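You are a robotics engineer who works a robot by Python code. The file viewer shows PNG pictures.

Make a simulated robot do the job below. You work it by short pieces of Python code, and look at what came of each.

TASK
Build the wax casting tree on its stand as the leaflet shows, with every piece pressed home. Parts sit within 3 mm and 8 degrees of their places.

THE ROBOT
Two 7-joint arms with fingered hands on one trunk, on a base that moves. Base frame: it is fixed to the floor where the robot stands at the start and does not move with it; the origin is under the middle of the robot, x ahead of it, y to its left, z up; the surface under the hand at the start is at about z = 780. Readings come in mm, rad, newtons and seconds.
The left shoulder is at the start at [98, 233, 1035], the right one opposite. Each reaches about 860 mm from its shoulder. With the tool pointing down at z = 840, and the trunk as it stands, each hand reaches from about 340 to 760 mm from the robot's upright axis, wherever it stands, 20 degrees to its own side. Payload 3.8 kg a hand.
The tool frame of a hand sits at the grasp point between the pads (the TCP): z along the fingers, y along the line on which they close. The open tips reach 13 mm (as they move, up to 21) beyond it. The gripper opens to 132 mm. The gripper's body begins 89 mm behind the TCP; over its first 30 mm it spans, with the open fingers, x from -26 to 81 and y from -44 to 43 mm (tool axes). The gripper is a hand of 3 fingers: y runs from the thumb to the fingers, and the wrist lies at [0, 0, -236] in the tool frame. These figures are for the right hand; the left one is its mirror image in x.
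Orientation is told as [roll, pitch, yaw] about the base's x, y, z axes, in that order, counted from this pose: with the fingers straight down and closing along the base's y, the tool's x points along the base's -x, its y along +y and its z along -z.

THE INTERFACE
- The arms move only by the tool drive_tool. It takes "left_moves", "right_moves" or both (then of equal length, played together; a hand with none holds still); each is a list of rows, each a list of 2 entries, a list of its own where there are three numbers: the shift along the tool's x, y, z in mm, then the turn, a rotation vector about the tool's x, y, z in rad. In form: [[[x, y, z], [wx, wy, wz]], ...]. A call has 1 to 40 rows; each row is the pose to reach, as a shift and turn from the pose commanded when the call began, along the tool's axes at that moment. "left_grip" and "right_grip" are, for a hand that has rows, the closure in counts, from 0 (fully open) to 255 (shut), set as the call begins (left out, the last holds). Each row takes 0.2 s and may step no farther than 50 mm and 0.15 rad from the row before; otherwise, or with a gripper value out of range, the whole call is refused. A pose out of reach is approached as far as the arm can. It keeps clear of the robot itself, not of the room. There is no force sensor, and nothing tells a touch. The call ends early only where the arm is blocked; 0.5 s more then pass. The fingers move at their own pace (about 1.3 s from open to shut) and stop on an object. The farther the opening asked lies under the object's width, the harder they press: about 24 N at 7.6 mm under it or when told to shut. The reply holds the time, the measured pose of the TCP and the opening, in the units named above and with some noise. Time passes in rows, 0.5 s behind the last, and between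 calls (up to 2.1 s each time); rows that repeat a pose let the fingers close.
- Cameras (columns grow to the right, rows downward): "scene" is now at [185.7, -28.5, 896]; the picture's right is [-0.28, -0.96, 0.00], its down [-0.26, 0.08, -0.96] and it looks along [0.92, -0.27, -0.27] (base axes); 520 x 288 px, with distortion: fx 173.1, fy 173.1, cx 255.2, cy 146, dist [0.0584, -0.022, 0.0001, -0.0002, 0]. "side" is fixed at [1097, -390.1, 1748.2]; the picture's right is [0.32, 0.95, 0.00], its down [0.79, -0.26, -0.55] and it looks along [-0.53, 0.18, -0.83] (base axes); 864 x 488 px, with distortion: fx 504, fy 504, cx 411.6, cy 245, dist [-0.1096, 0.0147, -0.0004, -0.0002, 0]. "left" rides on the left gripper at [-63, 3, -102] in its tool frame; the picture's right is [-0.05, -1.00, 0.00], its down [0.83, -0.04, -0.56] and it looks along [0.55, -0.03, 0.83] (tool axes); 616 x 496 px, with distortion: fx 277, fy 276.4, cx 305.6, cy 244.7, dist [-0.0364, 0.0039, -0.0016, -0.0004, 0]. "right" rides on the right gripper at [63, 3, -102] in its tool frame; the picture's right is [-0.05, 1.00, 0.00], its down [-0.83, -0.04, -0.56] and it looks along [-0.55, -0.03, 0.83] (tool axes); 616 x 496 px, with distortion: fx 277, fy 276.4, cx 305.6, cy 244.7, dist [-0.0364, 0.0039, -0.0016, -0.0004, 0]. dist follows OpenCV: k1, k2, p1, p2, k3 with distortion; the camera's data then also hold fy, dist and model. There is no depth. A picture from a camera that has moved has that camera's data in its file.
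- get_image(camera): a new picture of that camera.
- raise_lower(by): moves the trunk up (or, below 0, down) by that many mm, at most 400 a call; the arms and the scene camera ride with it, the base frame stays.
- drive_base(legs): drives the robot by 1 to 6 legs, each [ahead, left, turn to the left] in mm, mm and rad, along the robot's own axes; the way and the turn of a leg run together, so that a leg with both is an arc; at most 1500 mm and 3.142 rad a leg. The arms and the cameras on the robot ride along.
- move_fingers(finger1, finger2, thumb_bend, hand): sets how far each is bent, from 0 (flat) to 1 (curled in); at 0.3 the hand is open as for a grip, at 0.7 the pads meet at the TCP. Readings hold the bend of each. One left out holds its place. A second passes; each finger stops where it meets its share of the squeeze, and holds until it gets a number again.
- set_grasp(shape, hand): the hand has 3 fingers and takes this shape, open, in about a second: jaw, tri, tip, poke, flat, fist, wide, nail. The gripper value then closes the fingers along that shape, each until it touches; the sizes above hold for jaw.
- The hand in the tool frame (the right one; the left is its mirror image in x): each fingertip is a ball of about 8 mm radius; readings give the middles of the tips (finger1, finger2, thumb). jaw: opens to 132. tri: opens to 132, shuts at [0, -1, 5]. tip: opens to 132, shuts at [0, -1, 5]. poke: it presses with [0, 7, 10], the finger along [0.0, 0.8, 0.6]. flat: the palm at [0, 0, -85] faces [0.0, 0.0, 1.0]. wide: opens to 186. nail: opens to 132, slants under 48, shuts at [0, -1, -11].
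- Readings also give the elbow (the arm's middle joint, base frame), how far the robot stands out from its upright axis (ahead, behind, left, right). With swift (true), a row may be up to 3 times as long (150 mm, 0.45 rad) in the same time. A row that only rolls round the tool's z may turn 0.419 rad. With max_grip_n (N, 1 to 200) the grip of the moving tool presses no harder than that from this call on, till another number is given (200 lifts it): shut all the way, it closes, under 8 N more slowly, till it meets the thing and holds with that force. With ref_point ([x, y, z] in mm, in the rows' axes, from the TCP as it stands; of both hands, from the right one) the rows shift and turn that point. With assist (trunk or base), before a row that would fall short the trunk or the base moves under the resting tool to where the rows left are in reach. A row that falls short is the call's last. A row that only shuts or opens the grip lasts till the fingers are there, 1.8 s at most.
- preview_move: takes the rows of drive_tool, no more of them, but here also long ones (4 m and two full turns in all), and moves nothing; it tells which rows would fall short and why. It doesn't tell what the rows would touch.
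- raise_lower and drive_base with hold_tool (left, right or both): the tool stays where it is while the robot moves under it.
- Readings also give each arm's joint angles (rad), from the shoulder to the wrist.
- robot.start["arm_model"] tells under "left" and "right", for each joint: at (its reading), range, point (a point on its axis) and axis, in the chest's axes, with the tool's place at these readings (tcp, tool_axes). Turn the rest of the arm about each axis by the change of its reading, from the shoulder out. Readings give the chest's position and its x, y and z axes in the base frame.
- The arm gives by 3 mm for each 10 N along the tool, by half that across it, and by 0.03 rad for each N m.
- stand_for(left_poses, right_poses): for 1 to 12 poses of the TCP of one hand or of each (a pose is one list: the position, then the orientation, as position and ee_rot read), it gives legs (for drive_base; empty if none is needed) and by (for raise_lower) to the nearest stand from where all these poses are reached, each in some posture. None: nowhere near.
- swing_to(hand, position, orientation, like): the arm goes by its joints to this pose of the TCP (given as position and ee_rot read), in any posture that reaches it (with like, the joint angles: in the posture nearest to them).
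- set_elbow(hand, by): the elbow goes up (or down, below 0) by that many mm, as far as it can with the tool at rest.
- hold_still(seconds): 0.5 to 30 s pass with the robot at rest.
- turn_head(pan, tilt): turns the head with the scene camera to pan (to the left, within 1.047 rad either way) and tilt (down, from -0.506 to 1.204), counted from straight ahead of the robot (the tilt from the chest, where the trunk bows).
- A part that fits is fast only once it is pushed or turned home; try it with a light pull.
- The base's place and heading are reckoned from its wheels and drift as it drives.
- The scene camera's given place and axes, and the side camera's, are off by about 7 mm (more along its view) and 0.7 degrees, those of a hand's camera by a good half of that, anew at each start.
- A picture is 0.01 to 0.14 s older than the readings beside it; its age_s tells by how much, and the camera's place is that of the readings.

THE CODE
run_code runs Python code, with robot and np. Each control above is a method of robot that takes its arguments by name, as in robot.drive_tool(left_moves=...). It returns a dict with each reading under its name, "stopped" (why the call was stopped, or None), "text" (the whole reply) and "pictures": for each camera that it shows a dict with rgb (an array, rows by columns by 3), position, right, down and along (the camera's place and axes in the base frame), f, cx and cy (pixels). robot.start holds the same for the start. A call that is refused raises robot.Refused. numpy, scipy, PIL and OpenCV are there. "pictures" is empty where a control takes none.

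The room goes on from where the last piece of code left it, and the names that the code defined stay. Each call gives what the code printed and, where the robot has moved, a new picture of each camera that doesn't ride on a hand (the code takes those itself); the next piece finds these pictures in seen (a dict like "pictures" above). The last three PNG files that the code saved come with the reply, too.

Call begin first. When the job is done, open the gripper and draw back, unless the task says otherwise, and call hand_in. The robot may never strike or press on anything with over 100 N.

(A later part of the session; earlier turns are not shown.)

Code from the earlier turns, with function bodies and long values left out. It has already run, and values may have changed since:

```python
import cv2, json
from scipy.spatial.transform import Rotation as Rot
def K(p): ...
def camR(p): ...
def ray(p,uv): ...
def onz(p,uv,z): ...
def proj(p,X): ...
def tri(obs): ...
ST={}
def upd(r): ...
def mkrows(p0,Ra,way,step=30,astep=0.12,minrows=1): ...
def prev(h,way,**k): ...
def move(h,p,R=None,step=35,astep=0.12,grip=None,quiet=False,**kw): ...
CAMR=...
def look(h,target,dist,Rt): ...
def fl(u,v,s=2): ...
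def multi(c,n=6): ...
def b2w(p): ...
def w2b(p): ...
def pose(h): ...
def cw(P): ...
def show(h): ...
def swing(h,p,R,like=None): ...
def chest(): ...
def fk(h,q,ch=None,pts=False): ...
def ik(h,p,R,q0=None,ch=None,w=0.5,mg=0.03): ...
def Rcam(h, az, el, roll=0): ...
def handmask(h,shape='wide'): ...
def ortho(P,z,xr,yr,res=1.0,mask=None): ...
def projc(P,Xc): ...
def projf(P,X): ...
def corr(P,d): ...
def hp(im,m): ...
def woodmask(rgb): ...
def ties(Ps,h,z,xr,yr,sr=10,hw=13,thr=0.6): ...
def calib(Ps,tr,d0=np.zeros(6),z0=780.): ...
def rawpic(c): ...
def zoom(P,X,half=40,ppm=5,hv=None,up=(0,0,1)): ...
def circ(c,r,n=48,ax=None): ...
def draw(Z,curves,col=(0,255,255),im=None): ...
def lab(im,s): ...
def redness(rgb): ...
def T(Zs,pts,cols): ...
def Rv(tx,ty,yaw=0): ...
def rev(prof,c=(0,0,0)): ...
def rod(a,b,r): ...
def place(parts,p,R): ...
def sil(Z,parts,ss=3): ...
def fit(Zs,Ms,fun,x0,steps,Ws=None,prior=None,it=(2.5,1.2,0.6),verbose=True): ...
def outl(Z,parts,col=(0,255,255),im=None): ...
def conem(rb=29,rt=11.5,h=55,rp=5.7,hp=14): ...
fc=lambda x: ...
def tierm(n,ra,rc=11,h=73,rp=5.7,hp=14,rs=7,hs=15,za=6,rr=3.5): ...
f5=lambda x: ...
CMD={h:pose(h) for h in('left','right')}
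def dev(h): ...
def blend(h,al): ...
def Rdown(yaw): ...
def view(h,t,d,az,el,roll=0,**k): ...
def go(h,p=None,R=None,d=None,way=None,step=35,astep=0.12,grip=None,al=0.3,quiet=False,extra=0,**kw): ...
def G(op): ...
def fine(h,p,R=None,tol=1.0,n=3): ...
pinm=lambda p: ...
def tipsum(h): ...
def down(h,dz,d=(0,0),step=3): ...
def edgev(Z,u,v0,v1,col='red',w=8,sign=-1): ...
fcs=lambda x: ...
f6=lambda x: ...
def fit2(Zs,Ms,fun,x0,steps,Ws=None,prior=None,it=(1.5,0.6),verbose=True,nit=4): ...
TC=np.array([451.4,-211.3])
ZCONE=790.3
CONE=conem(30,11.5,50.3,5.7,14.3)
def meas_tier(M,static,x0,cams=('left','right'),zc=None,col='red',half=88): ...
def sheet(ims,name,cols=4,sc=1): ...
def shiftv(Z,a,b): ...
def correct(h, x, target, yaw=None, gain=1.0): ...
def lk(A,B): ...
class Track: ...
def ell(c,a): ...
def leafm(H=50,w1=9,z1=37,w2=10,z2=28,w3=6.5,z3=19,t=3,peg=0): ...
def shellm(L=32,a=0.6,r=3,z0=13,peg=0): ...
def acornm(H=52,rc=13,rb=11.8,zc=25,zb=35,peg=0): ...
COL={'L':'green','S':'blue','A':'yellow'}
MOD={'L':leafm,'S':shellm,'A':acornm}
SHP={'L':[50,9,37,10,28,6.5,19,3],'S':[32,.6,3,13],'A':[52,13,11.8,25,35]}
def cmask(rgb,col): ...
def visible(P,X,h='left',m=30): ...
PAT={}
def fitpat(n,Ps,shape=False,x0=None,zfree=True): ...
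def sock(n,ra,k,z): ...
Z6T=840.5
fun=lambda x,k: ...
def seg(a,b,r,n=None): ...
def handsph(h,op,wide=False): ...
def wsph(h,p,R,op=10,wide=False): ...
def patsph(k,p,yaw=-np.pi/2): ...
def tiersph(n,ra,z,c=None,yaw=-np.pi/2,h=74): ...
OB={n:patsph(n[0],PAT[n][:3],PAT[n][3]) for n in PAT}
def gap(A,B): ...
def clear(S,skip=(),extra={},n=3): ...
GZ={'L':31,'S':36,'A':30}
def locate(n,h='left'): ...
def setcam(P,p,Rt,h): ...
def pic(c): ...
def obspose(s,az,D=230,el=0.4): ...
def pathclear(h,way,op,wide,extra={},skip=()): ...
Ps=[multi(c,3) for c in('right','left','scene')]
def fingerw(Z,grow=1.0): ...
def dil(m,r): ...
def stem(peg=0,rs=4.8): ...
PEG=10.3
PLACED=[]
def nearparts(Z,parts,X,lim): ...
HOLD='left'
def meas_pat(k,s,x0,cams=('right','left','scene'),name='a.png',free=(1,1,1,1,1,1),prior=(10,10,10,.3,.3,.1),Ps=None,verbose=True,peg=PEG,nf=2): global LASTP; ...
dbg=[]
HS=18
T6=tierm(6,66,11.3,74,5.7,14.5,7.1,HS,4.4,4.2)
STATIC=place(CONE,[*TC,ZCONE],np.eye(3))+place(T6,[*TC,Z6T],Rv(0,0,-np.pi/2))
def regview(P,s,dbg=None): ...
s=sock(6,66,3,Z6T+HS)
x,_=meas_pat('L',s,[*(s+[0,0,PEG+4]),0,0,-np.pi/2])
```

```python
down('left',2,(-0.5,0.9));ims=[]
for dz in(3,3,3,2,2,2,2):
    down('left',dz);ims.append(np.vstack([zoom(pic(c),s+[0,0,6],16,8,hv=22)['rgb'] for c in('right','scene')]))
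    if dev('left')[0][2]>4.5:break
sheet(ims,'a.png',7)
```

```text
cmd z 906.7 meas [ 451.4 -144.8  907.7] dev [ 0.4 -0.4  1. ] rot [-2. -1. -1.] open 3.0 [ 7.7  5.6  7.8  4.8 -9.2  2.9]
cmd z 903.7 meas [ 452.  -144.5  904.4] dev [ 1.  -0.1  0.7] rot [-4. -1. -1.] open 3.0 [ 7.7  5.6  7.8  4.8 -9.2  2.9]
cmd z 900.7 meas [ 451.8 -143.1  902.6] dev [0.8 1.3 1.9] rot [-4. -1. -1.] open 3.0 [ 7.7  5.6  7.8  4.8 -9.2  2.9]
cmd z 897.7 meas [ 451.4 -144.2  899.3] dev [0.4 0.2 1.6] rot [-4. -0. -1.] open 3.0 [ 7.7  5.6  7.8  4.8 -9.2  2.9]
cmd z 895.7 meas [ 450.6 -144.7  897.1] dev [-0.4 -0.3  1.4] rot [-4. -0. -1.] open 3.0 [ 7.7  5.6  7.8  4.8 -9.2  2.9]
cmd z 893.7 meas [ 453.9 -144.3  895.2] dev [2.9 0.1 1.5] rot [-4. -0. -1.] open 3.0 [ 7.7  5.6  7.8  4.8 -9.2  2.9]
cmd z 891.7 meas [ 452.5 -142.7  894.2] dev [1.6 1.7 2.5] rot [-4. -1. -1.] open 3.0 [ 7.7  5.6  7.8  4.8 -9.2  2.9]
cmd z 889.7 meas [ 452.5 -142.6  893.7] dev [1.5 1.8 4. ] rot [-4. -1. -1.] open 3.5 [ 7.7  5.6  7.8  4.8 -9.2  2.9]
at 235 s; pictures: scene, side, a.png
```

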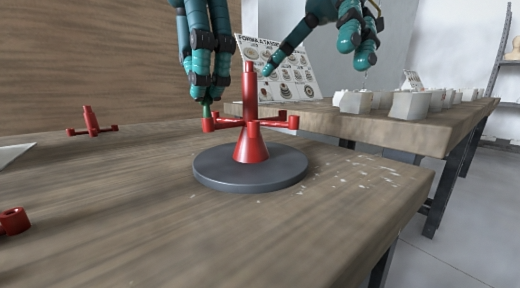

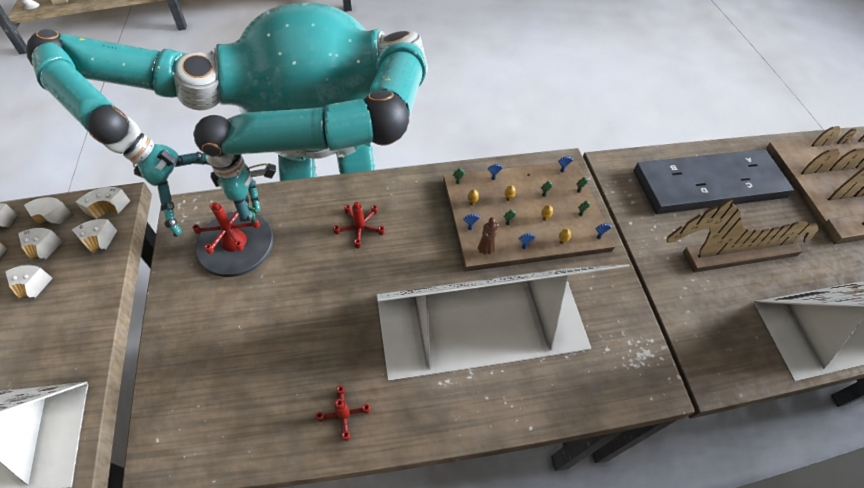

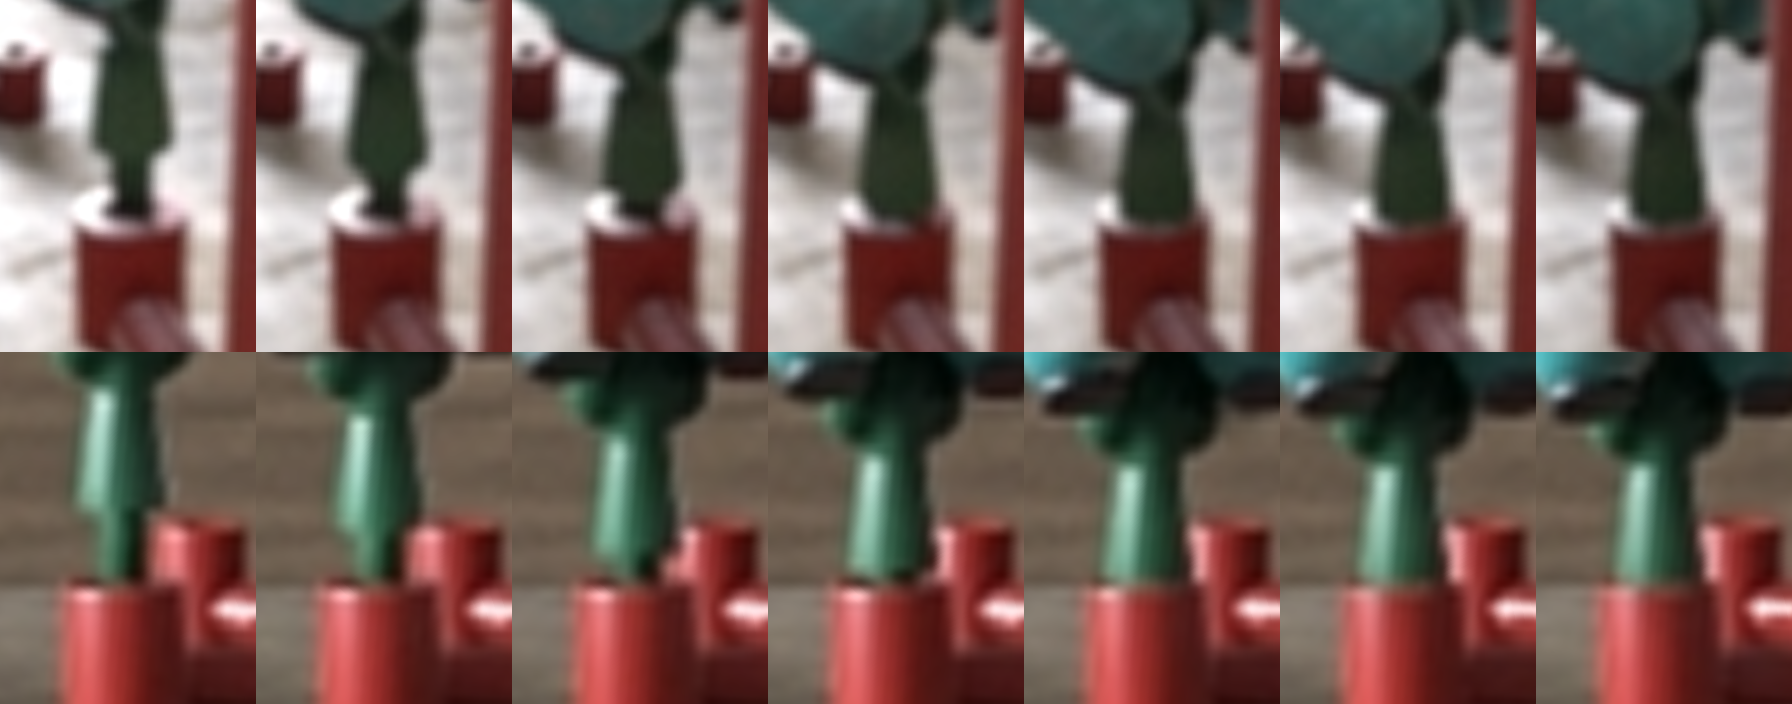

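```python
tk=Track('scene',[(s+[0,0,10],12,14,'green'),(s-[0,0,8],12,14,'red')]);ims=[]
for dz in(-3.3,-1.2,-1,-0.8):
    down('left',dz);print('      ',tk().round(2).ravel());ims.append(np.vstack([zoom(pic(c),s+[0,0,6],16,8,hv=22)['rgb'] for c in('right','scene')]))
sheet(ims,'a.png',7)
```

```text
cmd z 893.0 meas [ 452.4 -142.4  894.3] dev [1.4 2.  1.3] rot [-4. -1. -1.] open 3.4 [ 7.7  5.6  7.8  4.8 -9.2  2.9]
       [-0.25  0.27 -0.09  0.2 ]
cmd z 894.2 meas [ 452.6 -142.9  895.9] dev [1.6 1.5 1.7] rot [-4. -1. -1.] open 2.5 [ 7.7  5.6  7.8  4.8 -9.6  4.4]
       [-0.29  0.32 -0.07  0.16]
cmd z 895.2 meas [ 452.3 -143.2  896.3] dev [1.4 1.2 1.1] rot [-2. -1. -1.] open 2.6 [ 7.7  5.6  7.8  4.8 -9.6  4.4]
       [-0.18  0.42  0.12  0.29]
cmd z 896.0 meas [ 450.1 -144.8  895.8] dev [-0.9 -0.4 -0.2] rot [-2. -1. -1.] open 2.6 [ 7.7  5.6  7.8  4.8 -9.6  4.4]
       [-0.09  0.42  0.21  0.29]
at 236 s; pictures: scene, side, a.png
```

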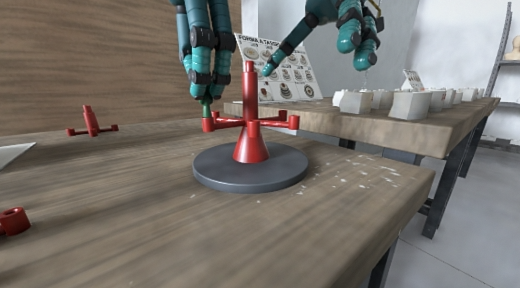

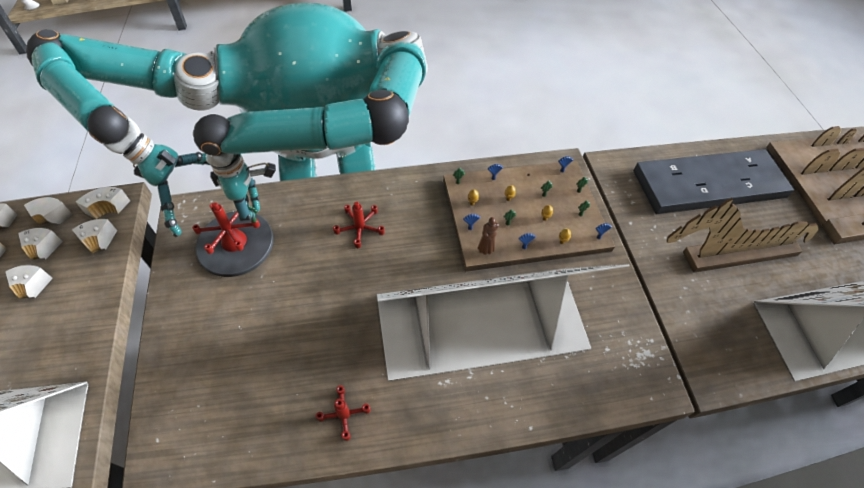

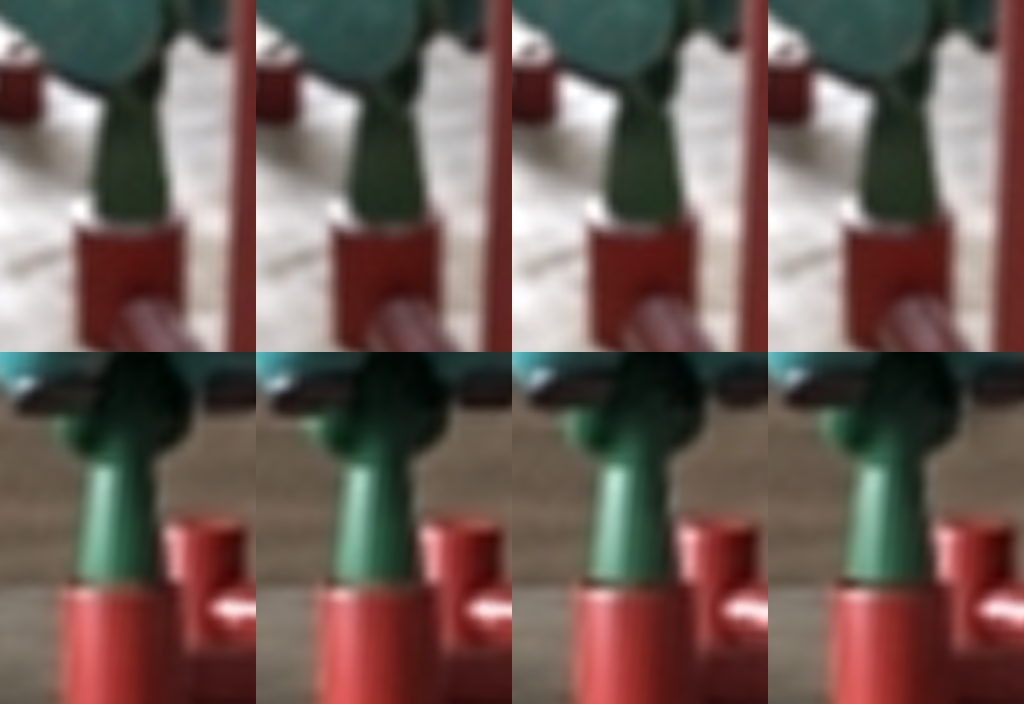

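```python
ims=[]
for dz in(-1,-1):
    down('left',dz);print('      ',tk().round(2).ravel());ims.append(np.vstack([zoom(pic(c),s+[0,0,6],16,8,hv=22)['rgb'] for c in('right','scene')]))
sheet(ims,'a.png',7)
```

```text
cmd z 897.0 meas [ 450.1 -144.8  896.1] dev [-0.9 -0.4 -0.9] rot [-2. -0. -1.] open 1.7 [ 7.7  5.6  7.8  4.8 -9.6  4.4]
       [-0.22  0.55  0.07  0.47]
cmd z 898.0 meas [ 452.6 -142.8  898.7] dev [1.7 1.6 0.7] rot [-2. -1. -1.] open 1.7 [ 7.7  5.6  7.8  4.8 -9.6  4.4]
       [-0.07  3.63 -0.13  0.44]
at 237 s; pictures: scene, side, a.png
```

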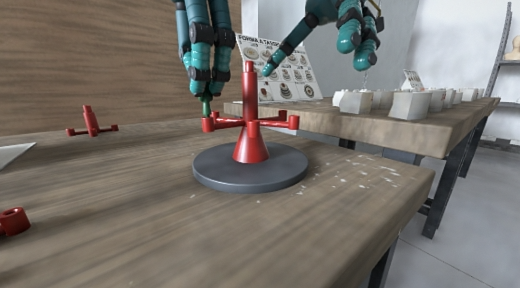

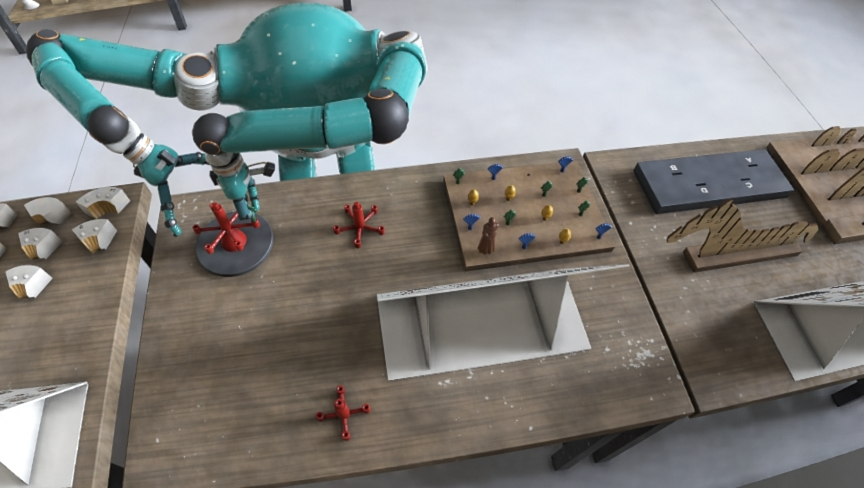

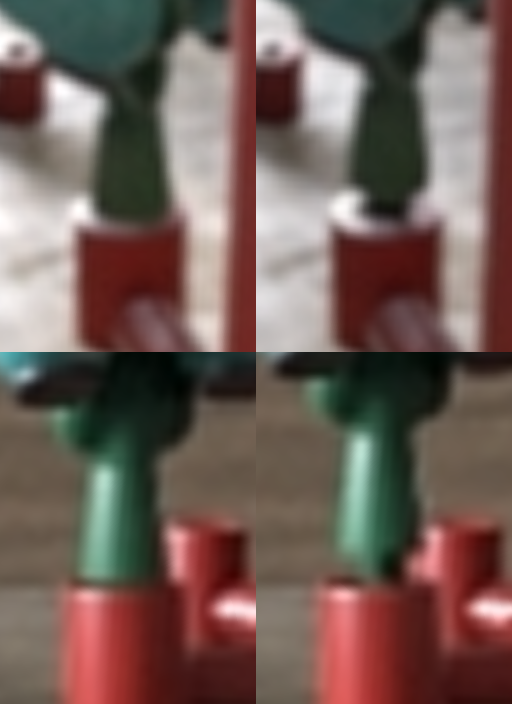

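```python
ims=[]
for dz in(3,2,1.5,2,-5,-1.7,1.7):
    down('left',dz);print('      ',tk().round(2).ravel());ims.append(np.vstack([zoom(pic(c),s+[0,0,6],16,8,hv=22)['rgb'] for c in('right','scene')]))
sheet(ims,'b.png',7)
go('left',grip=G(16),al=0);go('left',d=[0,0,45],step=10,al=0.5)
x,_=meas_pat('L',s,[*s,0,0,-np.pi/2],peg=0)
```

```text
cmd z 895.0 meas [ 451.6 -144.2  896.3] dev [0.6 0.2 1.3] rot [-4. -1. -1.] open 1.7 [ 7.7  5.6  7.8  4.8 -9.6  4.4]
       [-0.22  0.36 -0.08  0.15]
cmd z 893.0 meas [ 451.6 -144.4  896.1] dev [ 0.7 -0.   3.1] rot [-2. -1.  1.] open 1.7 [ 7.7  5.6  7.8  4.8 -9.6  4.4]
       [-0.07  0.37  0.15  0.18]
cmd z 891.5 meas [ 451.  -143.9  894.7] dev [0.1 0.5 3.2] rot [-4. -1. -1.] open 1.7 [ 7.7  5.6  7.8  4.8 -9.6  4.4]
       [-0.07  0.14  0.18  0.03]
cmd z 889.5 meas [ 450.7 -144.   894.4] dev [-0.2  0.4  4.9] rot [-7. -4. -1.] open 2.0 [ 7.7  5.6  7.1  4.2 -9.6  4.4]
       [-0.12  0.02  0.1   0.  ]
cmd z 894.5 meas [ 451.1 -144.   895.2] dev [0.1 0.4 0.7] rot [-4. -1. -3.] open 2.1 [ 7.7  5.6  7.6  5.2 -9.6  4.4]
       [-0.31  0.23 -0.17  0.24]
cmd z 896.2 meas [ 452.1 -144.6  896.8] dev [ 1.1 -0.2  0.6] rot [-4. -1. -3.] open 1.9 [ 7.7  5.6  7.6  5.2 -9.6  4.4]
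       [-0.33  0.35 -0.1   0.46]
cmd z 894.5 meas [ 452.2 -144.7  896.6] dev [ 1.2 -0.3  2.1] rot [-4. -1. -3.] open 1.9 [ 7.7  5.6  7.6  5.2 -9.6  4.4]
       [-0.2   0.35  0.05  0.24]
l cmd [ 451.  -144.4  894.5] dev [ 1.6  0.1 -0.3] [-6. -3. -3.] open 16.2 q [ 2.42  0.41 -1.38  1.56 -1.21  1.54  1.7 ]
l cmd [ 451.  -144.4  939.5] dev [1.4 0.2 1.9] [-6. -1. -3.] open 16.5 q [ 2.48  0.42 -1.33  1.5  -1.15  1.61  1.67]
  tip-socket [0.13 1.14 1.27] collar [0.13 1.14 1.27] lean deg [-0.3  0. ] yaw -91.3 [-0.6 -1.   0.5]
at 243 s; pictures: scene, side, b.png, a.png
```

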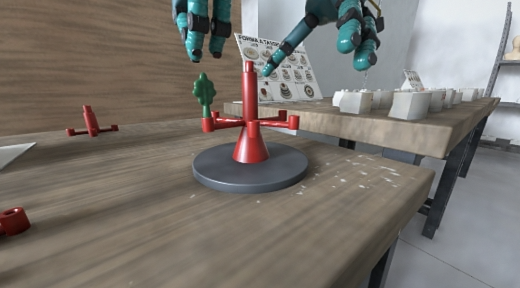

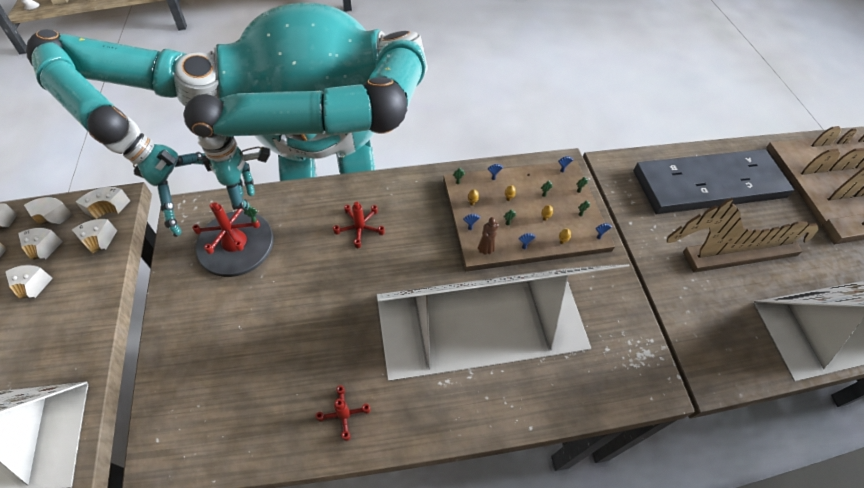

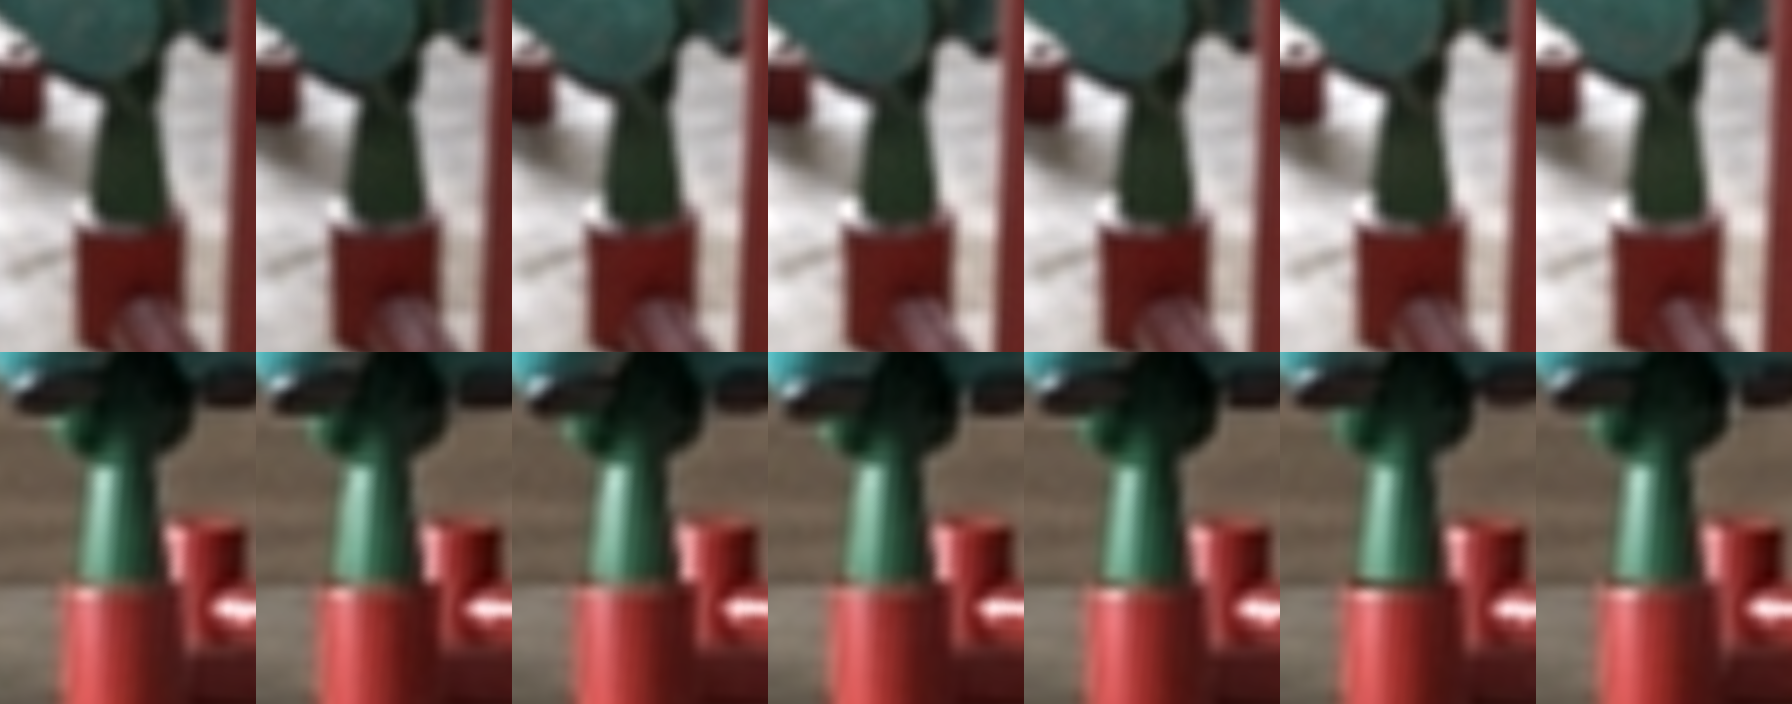

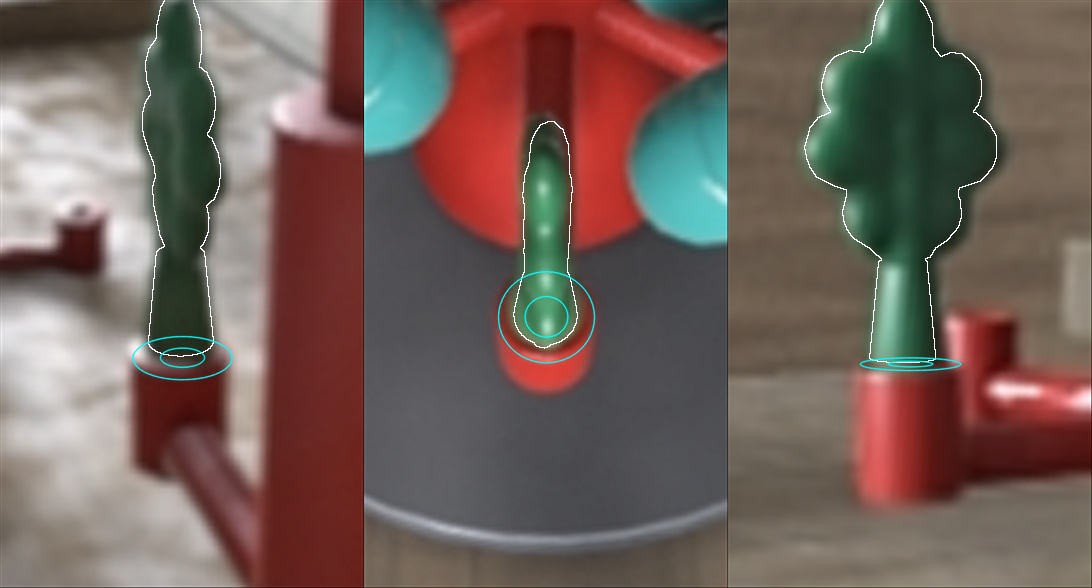

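```python
def addplaced(name,k,s):
    OB[name]=patsph(k,s);PLACED.extend(place(MOD[k](*SHP[k]),s,Rv(0,0,-np.pi/2)))
addplaced('l3','L',s)
GRIPN={'L':15,'S':15,'A':15};OPEN={'L':24,'S':26,'A':42}
def safe(h,way,op,wide=False,skip=(),held=None,lim=6):
    o='right' if h=='left' else 'left';extra={'other':wsph(o,*CMD[o],ST[o+'_opening'],ST[o+'_shape']=='wide')}
    p0,Ra=CMD[h];rows=mkrows(p0,Ra,[(np.array(a,float),b) for a,b in way],12,0.08);w=[]
    for s_,r_ in rows:
        p=p0+Ra@np.array(s_);R=Ra@Rot.from_rotvec(r_).as_matrix();S=wsph(h,p,R,op,wide)
        if held is not None:S=np.r_[S,np.c_[held[:,:3]@R.T+p,held[:,3]]]
        w.append(clear(S,skip,extra,1)[0]+(p.round(),))
    w=min(w,key=lambda a:a[1])
    if w[1]<lim:raise RuntimeError('too close %s'%(w,))
    return w
def sgo(h,way,op=None,skip=(),held=None,lim=6,**k):
    w=safe(h,way,ST[h+'_opening'] if op is None else op,ST[h+'_shape']=='wide',skip,held,lim);return go(h,way=way,**k)
def pick(n,Rg=None,gz=None,yoff=None):
    k=n[0];Rg=Rdown(PAT[n][3]+np.pi) if Rg is None else Rg;gz=GZ[k] if gz is None else gz;yoff=(-0.4 if k!='A' else 1.3) if yoff is None else yoff
    p,R=CMD['left'];X=PAT[n][:3];zt=max(p[2],975);G0=X+[0,0,gz]-5*Rg[:,2]-yoff*Rg[:,1]
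    way=[(p*[1,1,0]+[0,0,zt],R)]+([([440,min(X[1],300),zt],Rg)] if p[1]<250 else [])+[(G0*[1,1,0]+[0,0,975],Rg),(G0+[0,0,42],Rg)]
    sgo('left',way,OPEN[k],quiet=True,grip=G(OPEN[k]) if ST['left_opening']>OPEN[k] else None)
    x,im1=locate(n);print(' seen',x.round(2),'prior',PAT[n].round(2));assert np.linalg.norm(x[:2]-X[:2])<4
    G0=np.r_[(x[:2]+X[:2])/2,X[2]+gz]-5*Rg[:,2]-yoff*Rg[:,1]
    go('left',grip=G(OPEN[k]),quiet=True)
    sgo('left',[(G0,Rg)],OPEN[k],skip=[n],step=12,quiet=True);fine('left',G0,Rg,tol=1.3,n=2)
    for i in range(2):
        x,im2=locate(n);e=(x[:3]+[0,0,gz]-5*Rg[:,2]-yoff*Rg[:,1]-pose('left')[0])*[1,1,0];print(' off',e.round(2))
        if np.linalg.norm(e)<0.9:break
        go('left',d=e*0.8,al=0,quiet=True)
    go('left',grip=255,max_grip_n=GRIPN[k],al=0);pg,Rm=pose('left')
    global INH,HELD
    INH=(Rm.T@(x[:3]-pg),Rm.T@Rv(0,0,PAT[n][3] if k!='A' else -np.pi/2))
    S=np.r_[OB.pop(n),[[*(X-[0,0,8]),3]]];HELD=np.c_[(S[:,:3]-pg)@Rm,S[:,3]]
    go('left',d=[0,0,16],step=4,al=0,quiet=True);go('left',d=[0,0,55],step=15,al=0.4)
    print(' opening',ST['left_opening'],'inhand',INH[0].round(1))
    return cv2.resize(pic('left')['rgb'][130:330,200:420],None,fx=2,fy=2,interpolation=cv2.INTER_CUBIC)
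def handfor(s,dz,yaw=-np.pi/2):
    R=Rv(0,0,yaw)@INH[1].T;return s+[0,0,dz]-R@INH[0],R
def observer(s,az,D=235,el=0.4,lift=0):
    p,Rt=obspose(s,az,D,el);p0,R0_=CMD['right']
    if np.linalg.norm(p-p0)<2:return
    way=[(p,Rt)] if not lift else [(p0+[0,0,lift],R0_),(p+[0,0,lift],Rt),(p,Rt)]
    sgo('right',way,lim=12,step=30,quiet=True,extra=1)
def carry(s,yaw=-np.pi/2,zt=None,dz=PEG+13):
    p,R=CMD['left'];q,Rq=handfor(s,dz,yaw);zt=zt or max(q[2]+55,985)
    way=[(p*[1,1,0]+[0,0,985],R),([440,min(p[1],290),zt],R),([q[0],q[1]+60,zt],Rq),([q[0],q[1],zt],Rq),(q+[0,0,18],Rq)]
    sgo('left',way,held=HELD,quiet=True,step=40);sgo('left',[(q,Rq)],held=HELD,lim=2,step=10,quiet=True);fine('left',q,Rq,tol=1.5,n=1)
def heldpose():
    p,R=pose('left');Rp=R@INH[1];z=Rp[:,2];xh=Rp[:,0]
    return np.r_[p+R@INH[0],np.arctan2(z[0],z[2]),np.arctan2(z[1],z[2]),np.arctan2(xh[1],xh[0])]
def views(s,azs,scene=True,D=235,el=0.4):
    Ps=[];cur=np.arctan2(*(CMD['right'][1]@CAMR['right'][:,2])[1::-1]);order=sorted(azs,key=lambda a:abs(a-cur))
    for az in order:observer(s,az,D,el);Ps.append(multi('right',2))
    return Ps+[multi('left',2)]+([multi('scene',2)] if scene else [])
def align(k,s,azs,scene=True,yaw=-np.pi/2,**kw):
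    global INH
    for it in range(5):
        x,ims=meas_pat(k,s,heldpose(),Ps=views(s,azs,scene,**kw),name=None,prior=(3,3,3,.1,.1,.05) if it==0 else (1.5,1.5,1.5,.03,.03,.03))
        p,R=pose('left');INH=(R.T@(x[:3]-p),R.T@Rv(*x[3:6]));tip=x[:3]+Rv(*x[3:6])@[0,0,-PEG]-s
        assert np.abs(x[3:5]).max()<0.2 and np.abs(tip[:2]).max()<8
        if it>0 and np.linalg.norm(tip[:2])<0.75 and np.abs(x[3:5]).max()<0.025:break
        if it==4:break
        if it==0 or np.abs(x[3:5]).max()>0.02:correct('left',x,s+[0,0,PEG+4.5],yaw if k!='A' else x[5])
        else:go('left',d=[-tip[0]*.85,-tip[1]*.85,0],al=0,quiet=True)
    return x,ims
s=sock(6,66,2,Z6T+HS)
im=pick('L3');observer(s,1.3);carry(s)
x,ims=align('L',s,[1.3,2.0],scene=False);sheet(ims+[im],'a.png',5)
```

```text
seen [415.78 535.36 801.    -1.57] prior [416.1  536.44 801.    -1.55]
 fine l [416.1 535.9 837.3] err [ 0.6 -0.   0.3] [-0.001 -0.001  1.586]
 off [ 0.14 -0.7  -0.  ]
l cmd [415.7 536.5 836.3] dev [ 0.5 -0.6  1.1] [ 1. -2. -2.] open 2.9 q [ 2.02  2.25 -1.64  1.92 -1.33  1.4   0.09]
l cmd [415.7 536.5 907.3] dev [ 0.1 -0.1  0.8] [ 1. -3. -2.] open 2.9 q [ 2.03  2.26 -1.44  1.86 -1.27  1.62  0.08]
 opening 2.9 inhand [ 0.7 -0.5 36.4]
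 fine l [ 508.1 -176.7  917.5] err [ 0.   0.9 -0.7] [0.002 0.    1.567]
  tip-socket [ 1.46  0.39 15.34] collar [ 1.08  0.08 25.62] lean deg [-2.1 -1.7] yaw -86.7 [ 0.1  0.3 -1.1]
l cmd [ 507.5 -176.6  907.8] dev [ 1.2 -0.4  0.7] [ 3. -4.  6.] open 2.5 q [ 2.43  0.31 -1.35  1.25 -1.25  1.6   1.42]
  tip-socket [1.43 0.42 3.71] collar [ 1.33  0.31 14.01] lean deg [-0.5 -0.6] yaw -89.6 [ 0.1 -0.3 -0.4]
  tip-socket [-0.2  -0.47  4.36] collar [-0.35 -0.37 14.65] lean deg [-0.8  0.6] yaw -89.5 [-0.5  0.1 -0.2]
at 269 s; pictures: scene, side, a.png
```

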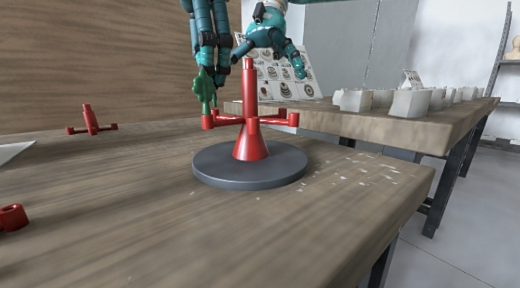

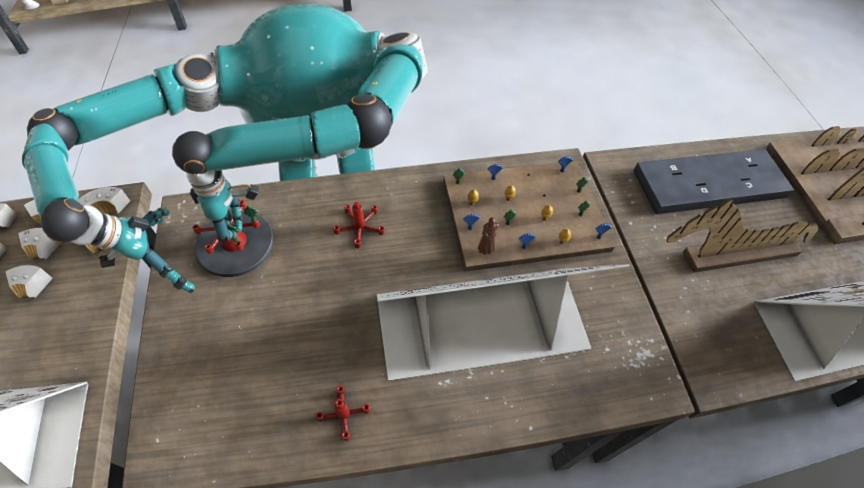

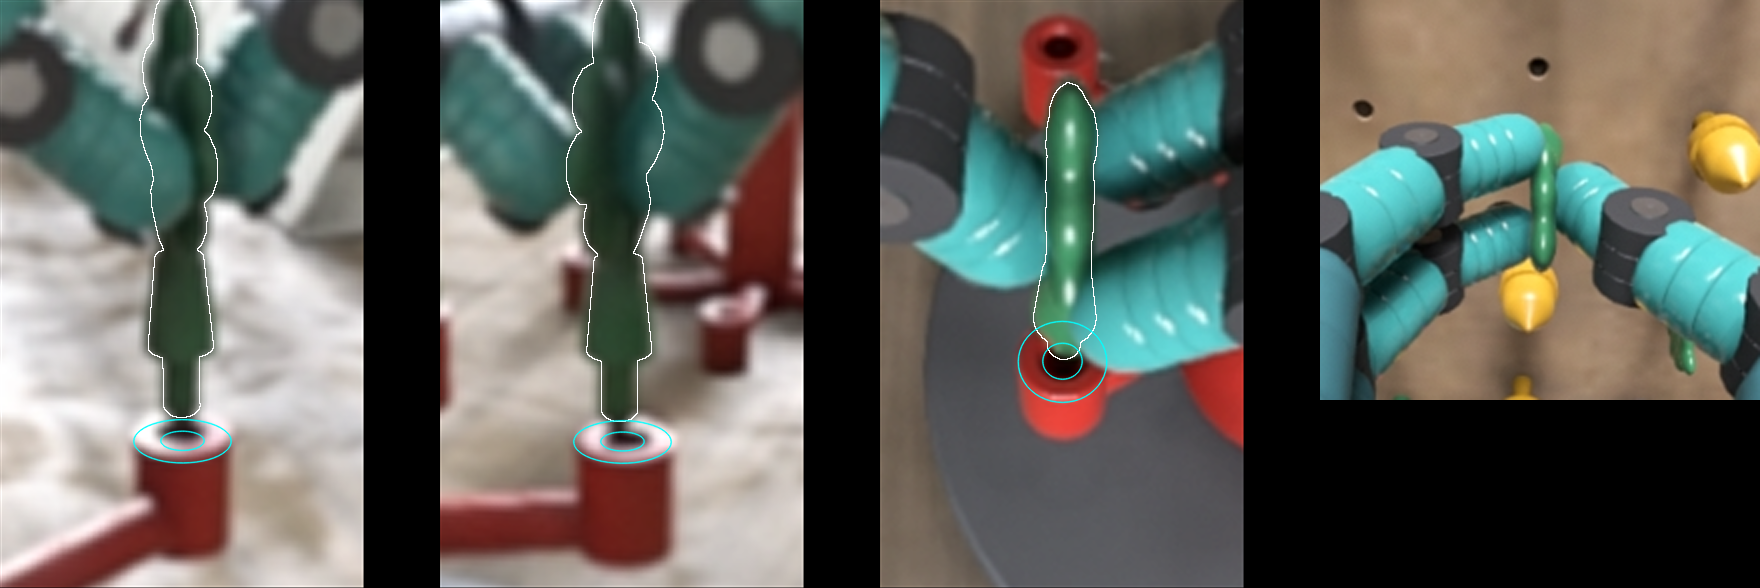

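```python
def dn(h,dz,step=3):
    go(h,d=[0,0,-dz],step=step,al=0,quiet=True);return dev(h)[0][2]
def insert(k,s,x,press=5.0,pull=1.3,h='left',obs='right'):
    hc=x[2]-s[2];d0=[dev(h)[0][2]];d0.append(dn(h,hc-PEG-1.0));d0=np.mean(d0);log=[]
    snap=lambda:zoom(pic(obs),s+[0,0,6],13,7,hv=20)['rgb'];ims=[]
    for dz in(3.0,2.3,2.5):
        d=dn(h,dz)-d0;log.append(d)
        if d>2.3:
            ims.append(snap());sheet(ims,'a.png');dn(h,-6);raise RuntimeError('blocked early %s'%np.round(log,1))
    ims.append(snap());log.append(dn(h,3.5)-d0);ims.append(snap())
    log.append(dn(h,press-2)-d0);tot=press-2
    log.append(dn(h,2)-d0);tot+=2
    while log[-1]<press-1.3 and tot<press+3:log.append(dn(h,1.2)-d0);tot+=1.2
    tk=Track(obs,[(s+[0,0,7],11,13,COL[k]),(s-[0,0,9],12,13,'red')]);ims.append(snap());F=log[-1]
    log.append(dn(h,-(F+pull))-d0);t=tk();ims.append(snap());rise=t[0,1]-t[1,1]
    log.append(dn(h,pull+F)-d0);t=tk();log.append(dn(h,-F)-d0);t2=tk();ims.append(snap())
    print(' give',np.round(log,1),'rise on pull %.2f, end %.2f'%(rise,t2[0,1]-t2[1,1]))
    return ims
def release(k,s,name,op=None,up=55,yaw=-np.pi/2):
    op=op or {'L':16,'S':18,'A':34}[k];go('left',grip=G(op),al=0,quiet=True)
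    sgo('left',[(CMD['left'][0]+[0,0,up],CMD['left'][1])],lim=1,step=10,al=0.5,quiet=True)
    im=[zoom(multi(c,2),s+[0,0,22],26,5,hv=42)['rgb'] for c in('right','left','scene')];addplaced(name,k,s);return im
i1=insert('L',s,x);i2=release('L',s,'l2');sheet(i1+i2,'a.png',8)
```

```text
give [ 0.  -0.1  1.1  0.9  3.6  5.3 -0.3  4.7  1.1] rise on pull 0.22, end 0.26
at 277 s; pictures: scene, side, a.png
```

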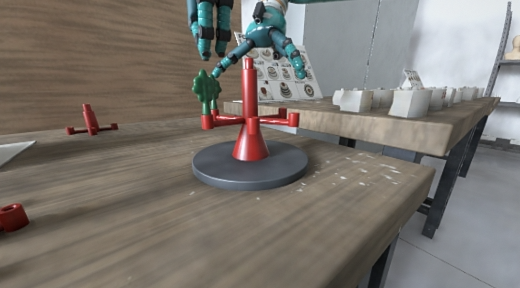

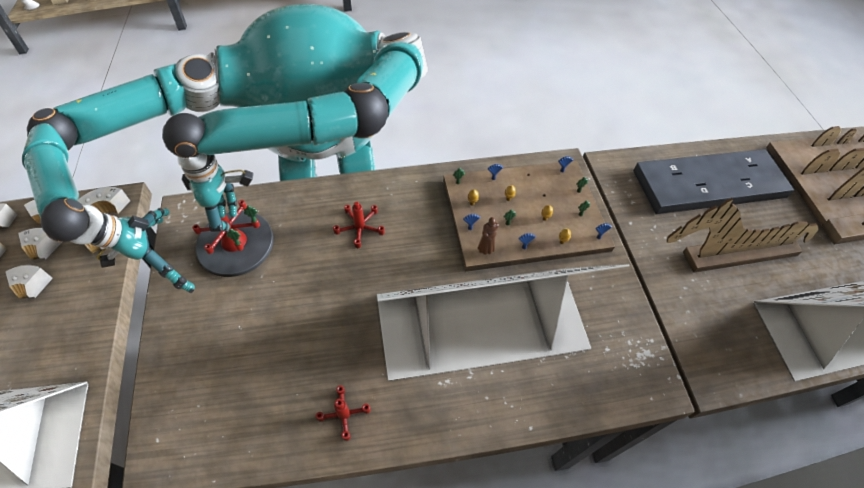

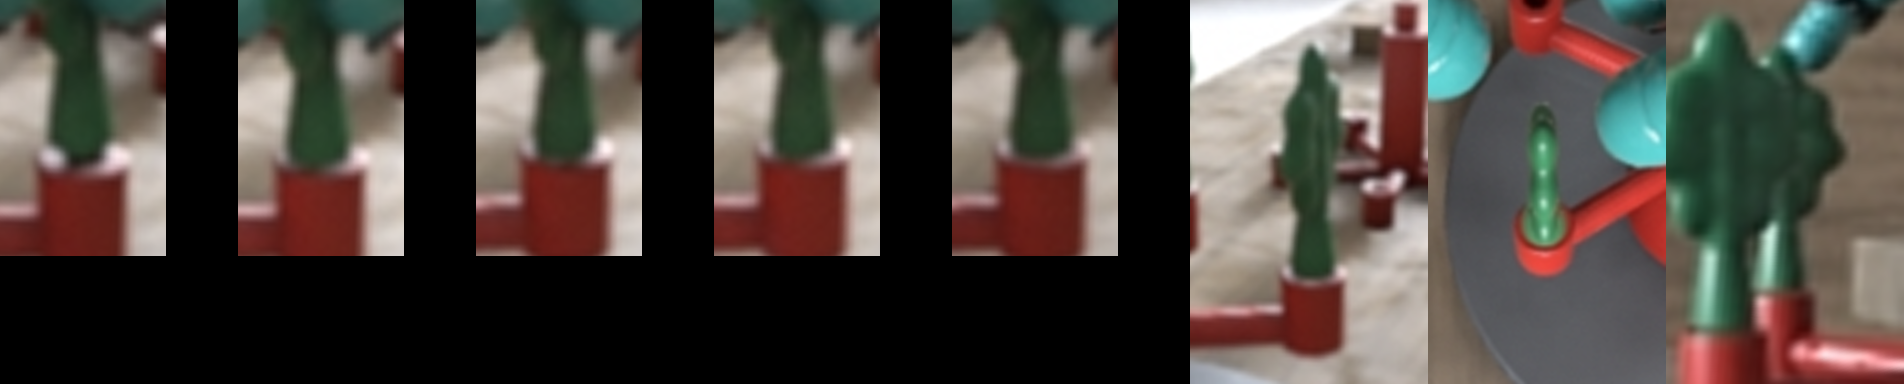

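```python
def sheetv(rows,name):
    R=[]
    for r in rows:
        H=max(i.shape[0] for i in r);R.append(np.hstack([np.pad(i,((0,H-i.shape[0]),(0,4),(0,0))) for i in r]))
    W=max(i.shape[1] for i in R);o=np.vstack([np.pad(i,((0,4),(0,W-i.shape[1]),(0,0))) for i in R]);sheet([o],name)
def dopat(n,s,name,azs,scene,Rg=None,yaw=-np.pi/2,**kw):
    k=n[0];im=pick(n,Rg);observer(s,azs[0],lift=25,**kw);carry(s,yaw)
    x,ims=align(k,s,azs,scene,yaw,**kw);sheet(ims+[im],'a.png',5)
    i1=insert(k,s,x,pull=1.7);i2=release(k,s,name)
    sheetv([[cv2.resize(i,None,fx=.6,fy=.6,interpolation=cv2.INTER_AREA) for i in ims]+i2,i1],'a.png')
dopat('L4',sock(6,66,1,Z6T+HS),'l1',[1.85,1.2],False)
```

```text
seen [413.57 625.62 801.    -1.56] prior [413.77 626.22 801.    -1.56]
 fine l [413.  625.6 838.2] err [-0.3 -0.3  1.2] [ 0.    -0.002  1.582]
 off [ 1.55 -0.1  -0.  ]
 off [0.61 1.1  0.  ]
l cmd [413.5 626.5 836.8] dev [ 0.9 -1.  -0.1] [ 3.  2. -3.] open 4.4 q [ 2.02  2.22 -1.69  1.58 -1.29  1.43 -0.22]
l cmd [413.5 626.5 907.8] dev [ 0.1 -1.7  1.7] [ 3.  1. -3.] open 4.4 q [ 2.02  2.22 -1.48  1.52 -1.29  1.65 -0.22]
 opening 4.4 inhand [ 0.5 -0.  35.7]
 fine l [ 508.1 -242.3  919.2] err [-0.5  1.5  1.7] [ 0.002 -0.006  1.568]
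  tip-socket [ 2.37  0.69 14.64] collar [ 1.92  0.36 24.93] lean deg [-2.5 -1.9] yaw -84.8 [ 0.6 -0.8 -0.2]
l cmd [ 508.  -242.3  908.5] dev [ 1.5  2.3 -0.5] [ 0. -4.  5.] open 3.3 q [ 2.46  0.06 -1.31  0.88 -1.29  1.65  1.27]
  tip-socket [1.4  0.78 4.66] collar [ 1.31  0.61 14.96] lean deg [-0.5 -0.9] yaw -89.3 [-0.8  0.3 -0.3]
  tip-socket [0.1  0.57 4.09] collar [ 0.06  0.33 14.39] lean deg [-0.2 -1.3] yaw -89.2 [ 0.1 -0.3 -0.4]
 give [-0.8 -0.7 -1.1 -0.1  2.5  4.  -0.5  4.   0.5] rise on pull 0.05, end -0.03
at 315 s; pictures: scene, side, a.png
```

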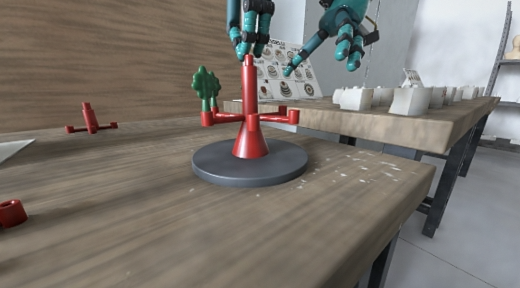

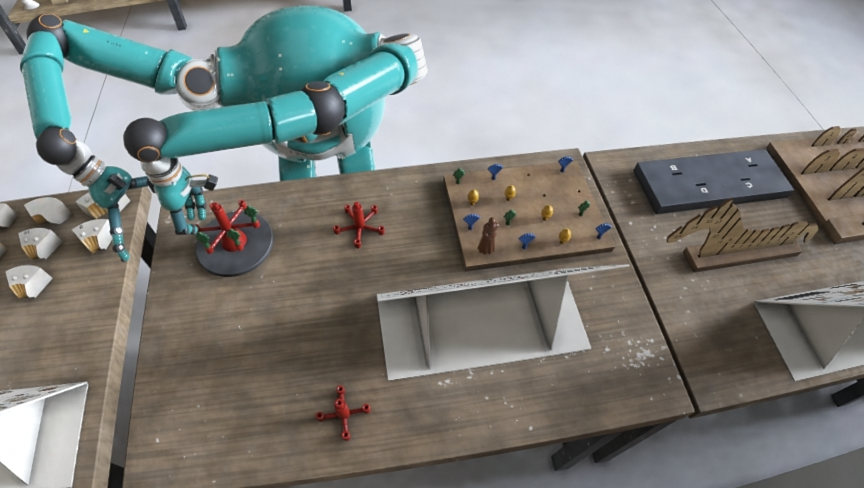

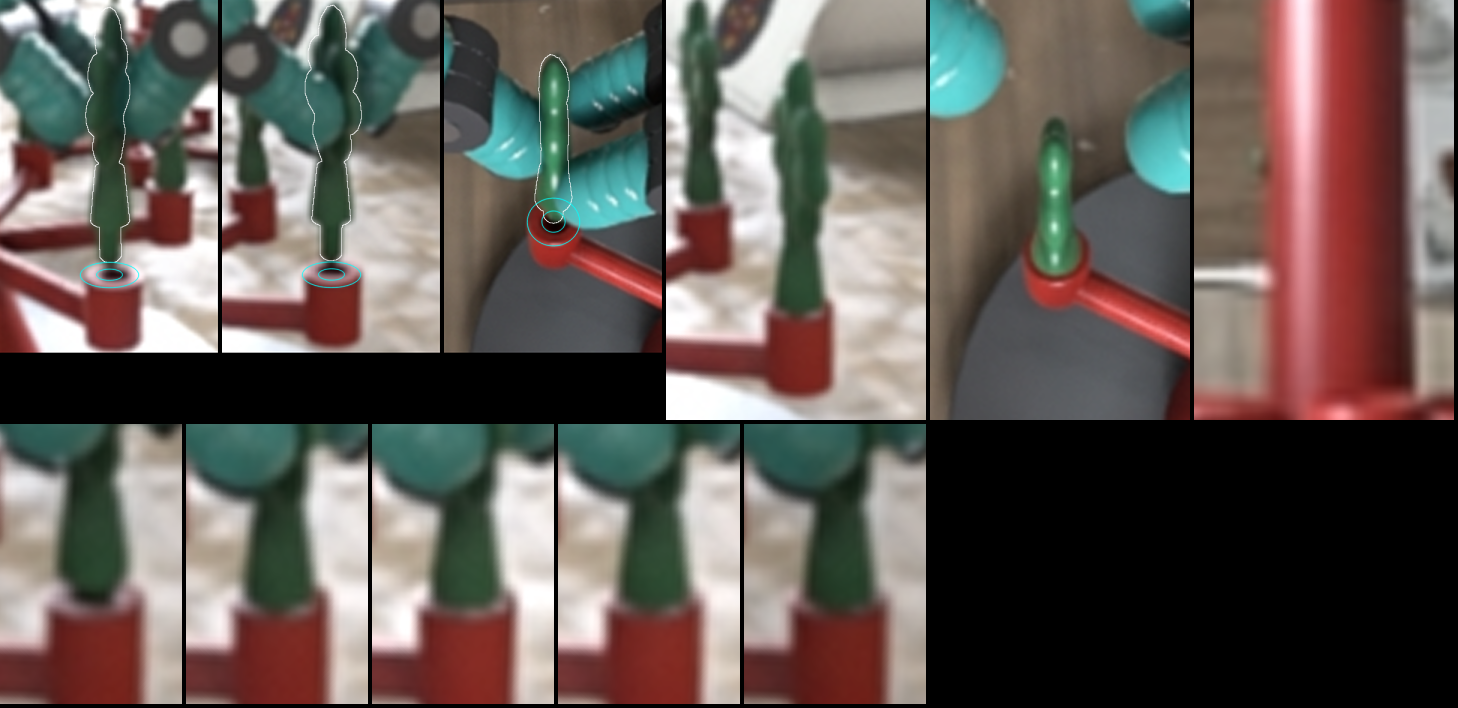

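```python
s=sock(6,66,4,Z6T+HS)
for az in(1.5,1.75):
    p,Rt=obspose(s,az,235);print(az,ik('right',p,Rt),clear(wsph('right',p,Rt,0,True)))
dopat('L5',s,'l4',[1.7],True)
```

```text
1.5 (array([ 1.543,  2.38 , -0.998,  2.39 ,  2.603, -1.054, -2.815]), np.float64(0.0007099388316568415)) [('l1', 47), ('t6', 65), ('wedges', 93)]
1.75 (array([ 1.5  ,  2.15 , -0.896,  2.222,  2.541, -1.231, -2.908]), np.float64(0.0005641071253200486)) [('l1', 22), ('t6', 62), ('l2', 79)]
 seen [484.67 607.19 801.    -1.56] prior [484.21 608.56 801.    -1.54]
 fine l [484.5 607.1 836.4] err [ 0.5 -0.8 -0.6] [0.    0.001 1.603]
 off [1.04 0.12 0.  ]
 off [0.97 0.59 0.  ]
l cmd [484.3 607.2 837.9] dev [ 0.3 -0.6 -1.7] [-2.  2.  3.] open 3.5 q [ 1.64  2.02 -1.33  1.44 -1.22  1.4  -0.14]
l cmd [484.3 607.2 908.9] dev [ 0.6  1.  -1.6] [-2. -0.  3.] open 2.6 q [ 1.7   2.02 -1.17  1.37 -1.26  1.63 -0.14]
 opening 2.6 inhand [-1.4 -0.6 35.2]
 fine l [ 394.8 -178.8  918. ] err [1.1 0.8 1. ] [-0.001  0.002  1.578]
  tip-socket [-1.17 -0.78 14.8 ] collar [-0.73 -1.37 25.07] lean deg [ 2.4 -3.3] yaw -86.3 [-1.2  0.4  0.9]
l cmd [ 393.2 -175.4  907.4] dev [ 1.1  0.4 -0.3] [3. 0. 3.] open 1.9 q [ 2.48  0.34 -1.28  1.7  -1.29  1.53  1.86]
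  tip-socket [ 0.54 -0.37  4.51] collar [ 0.45 -0.35 14.81] lean deg [-0.5  0.1] yaw -89.5 [-1.1  0.6  0.4]
 give [ 0.  -0.5  0.   1.8  4.4  4.5  0.3  5.2  0.8] rise on pull -0.31, end -0.14
at 349 s; pictures: scene, side, a.png
```

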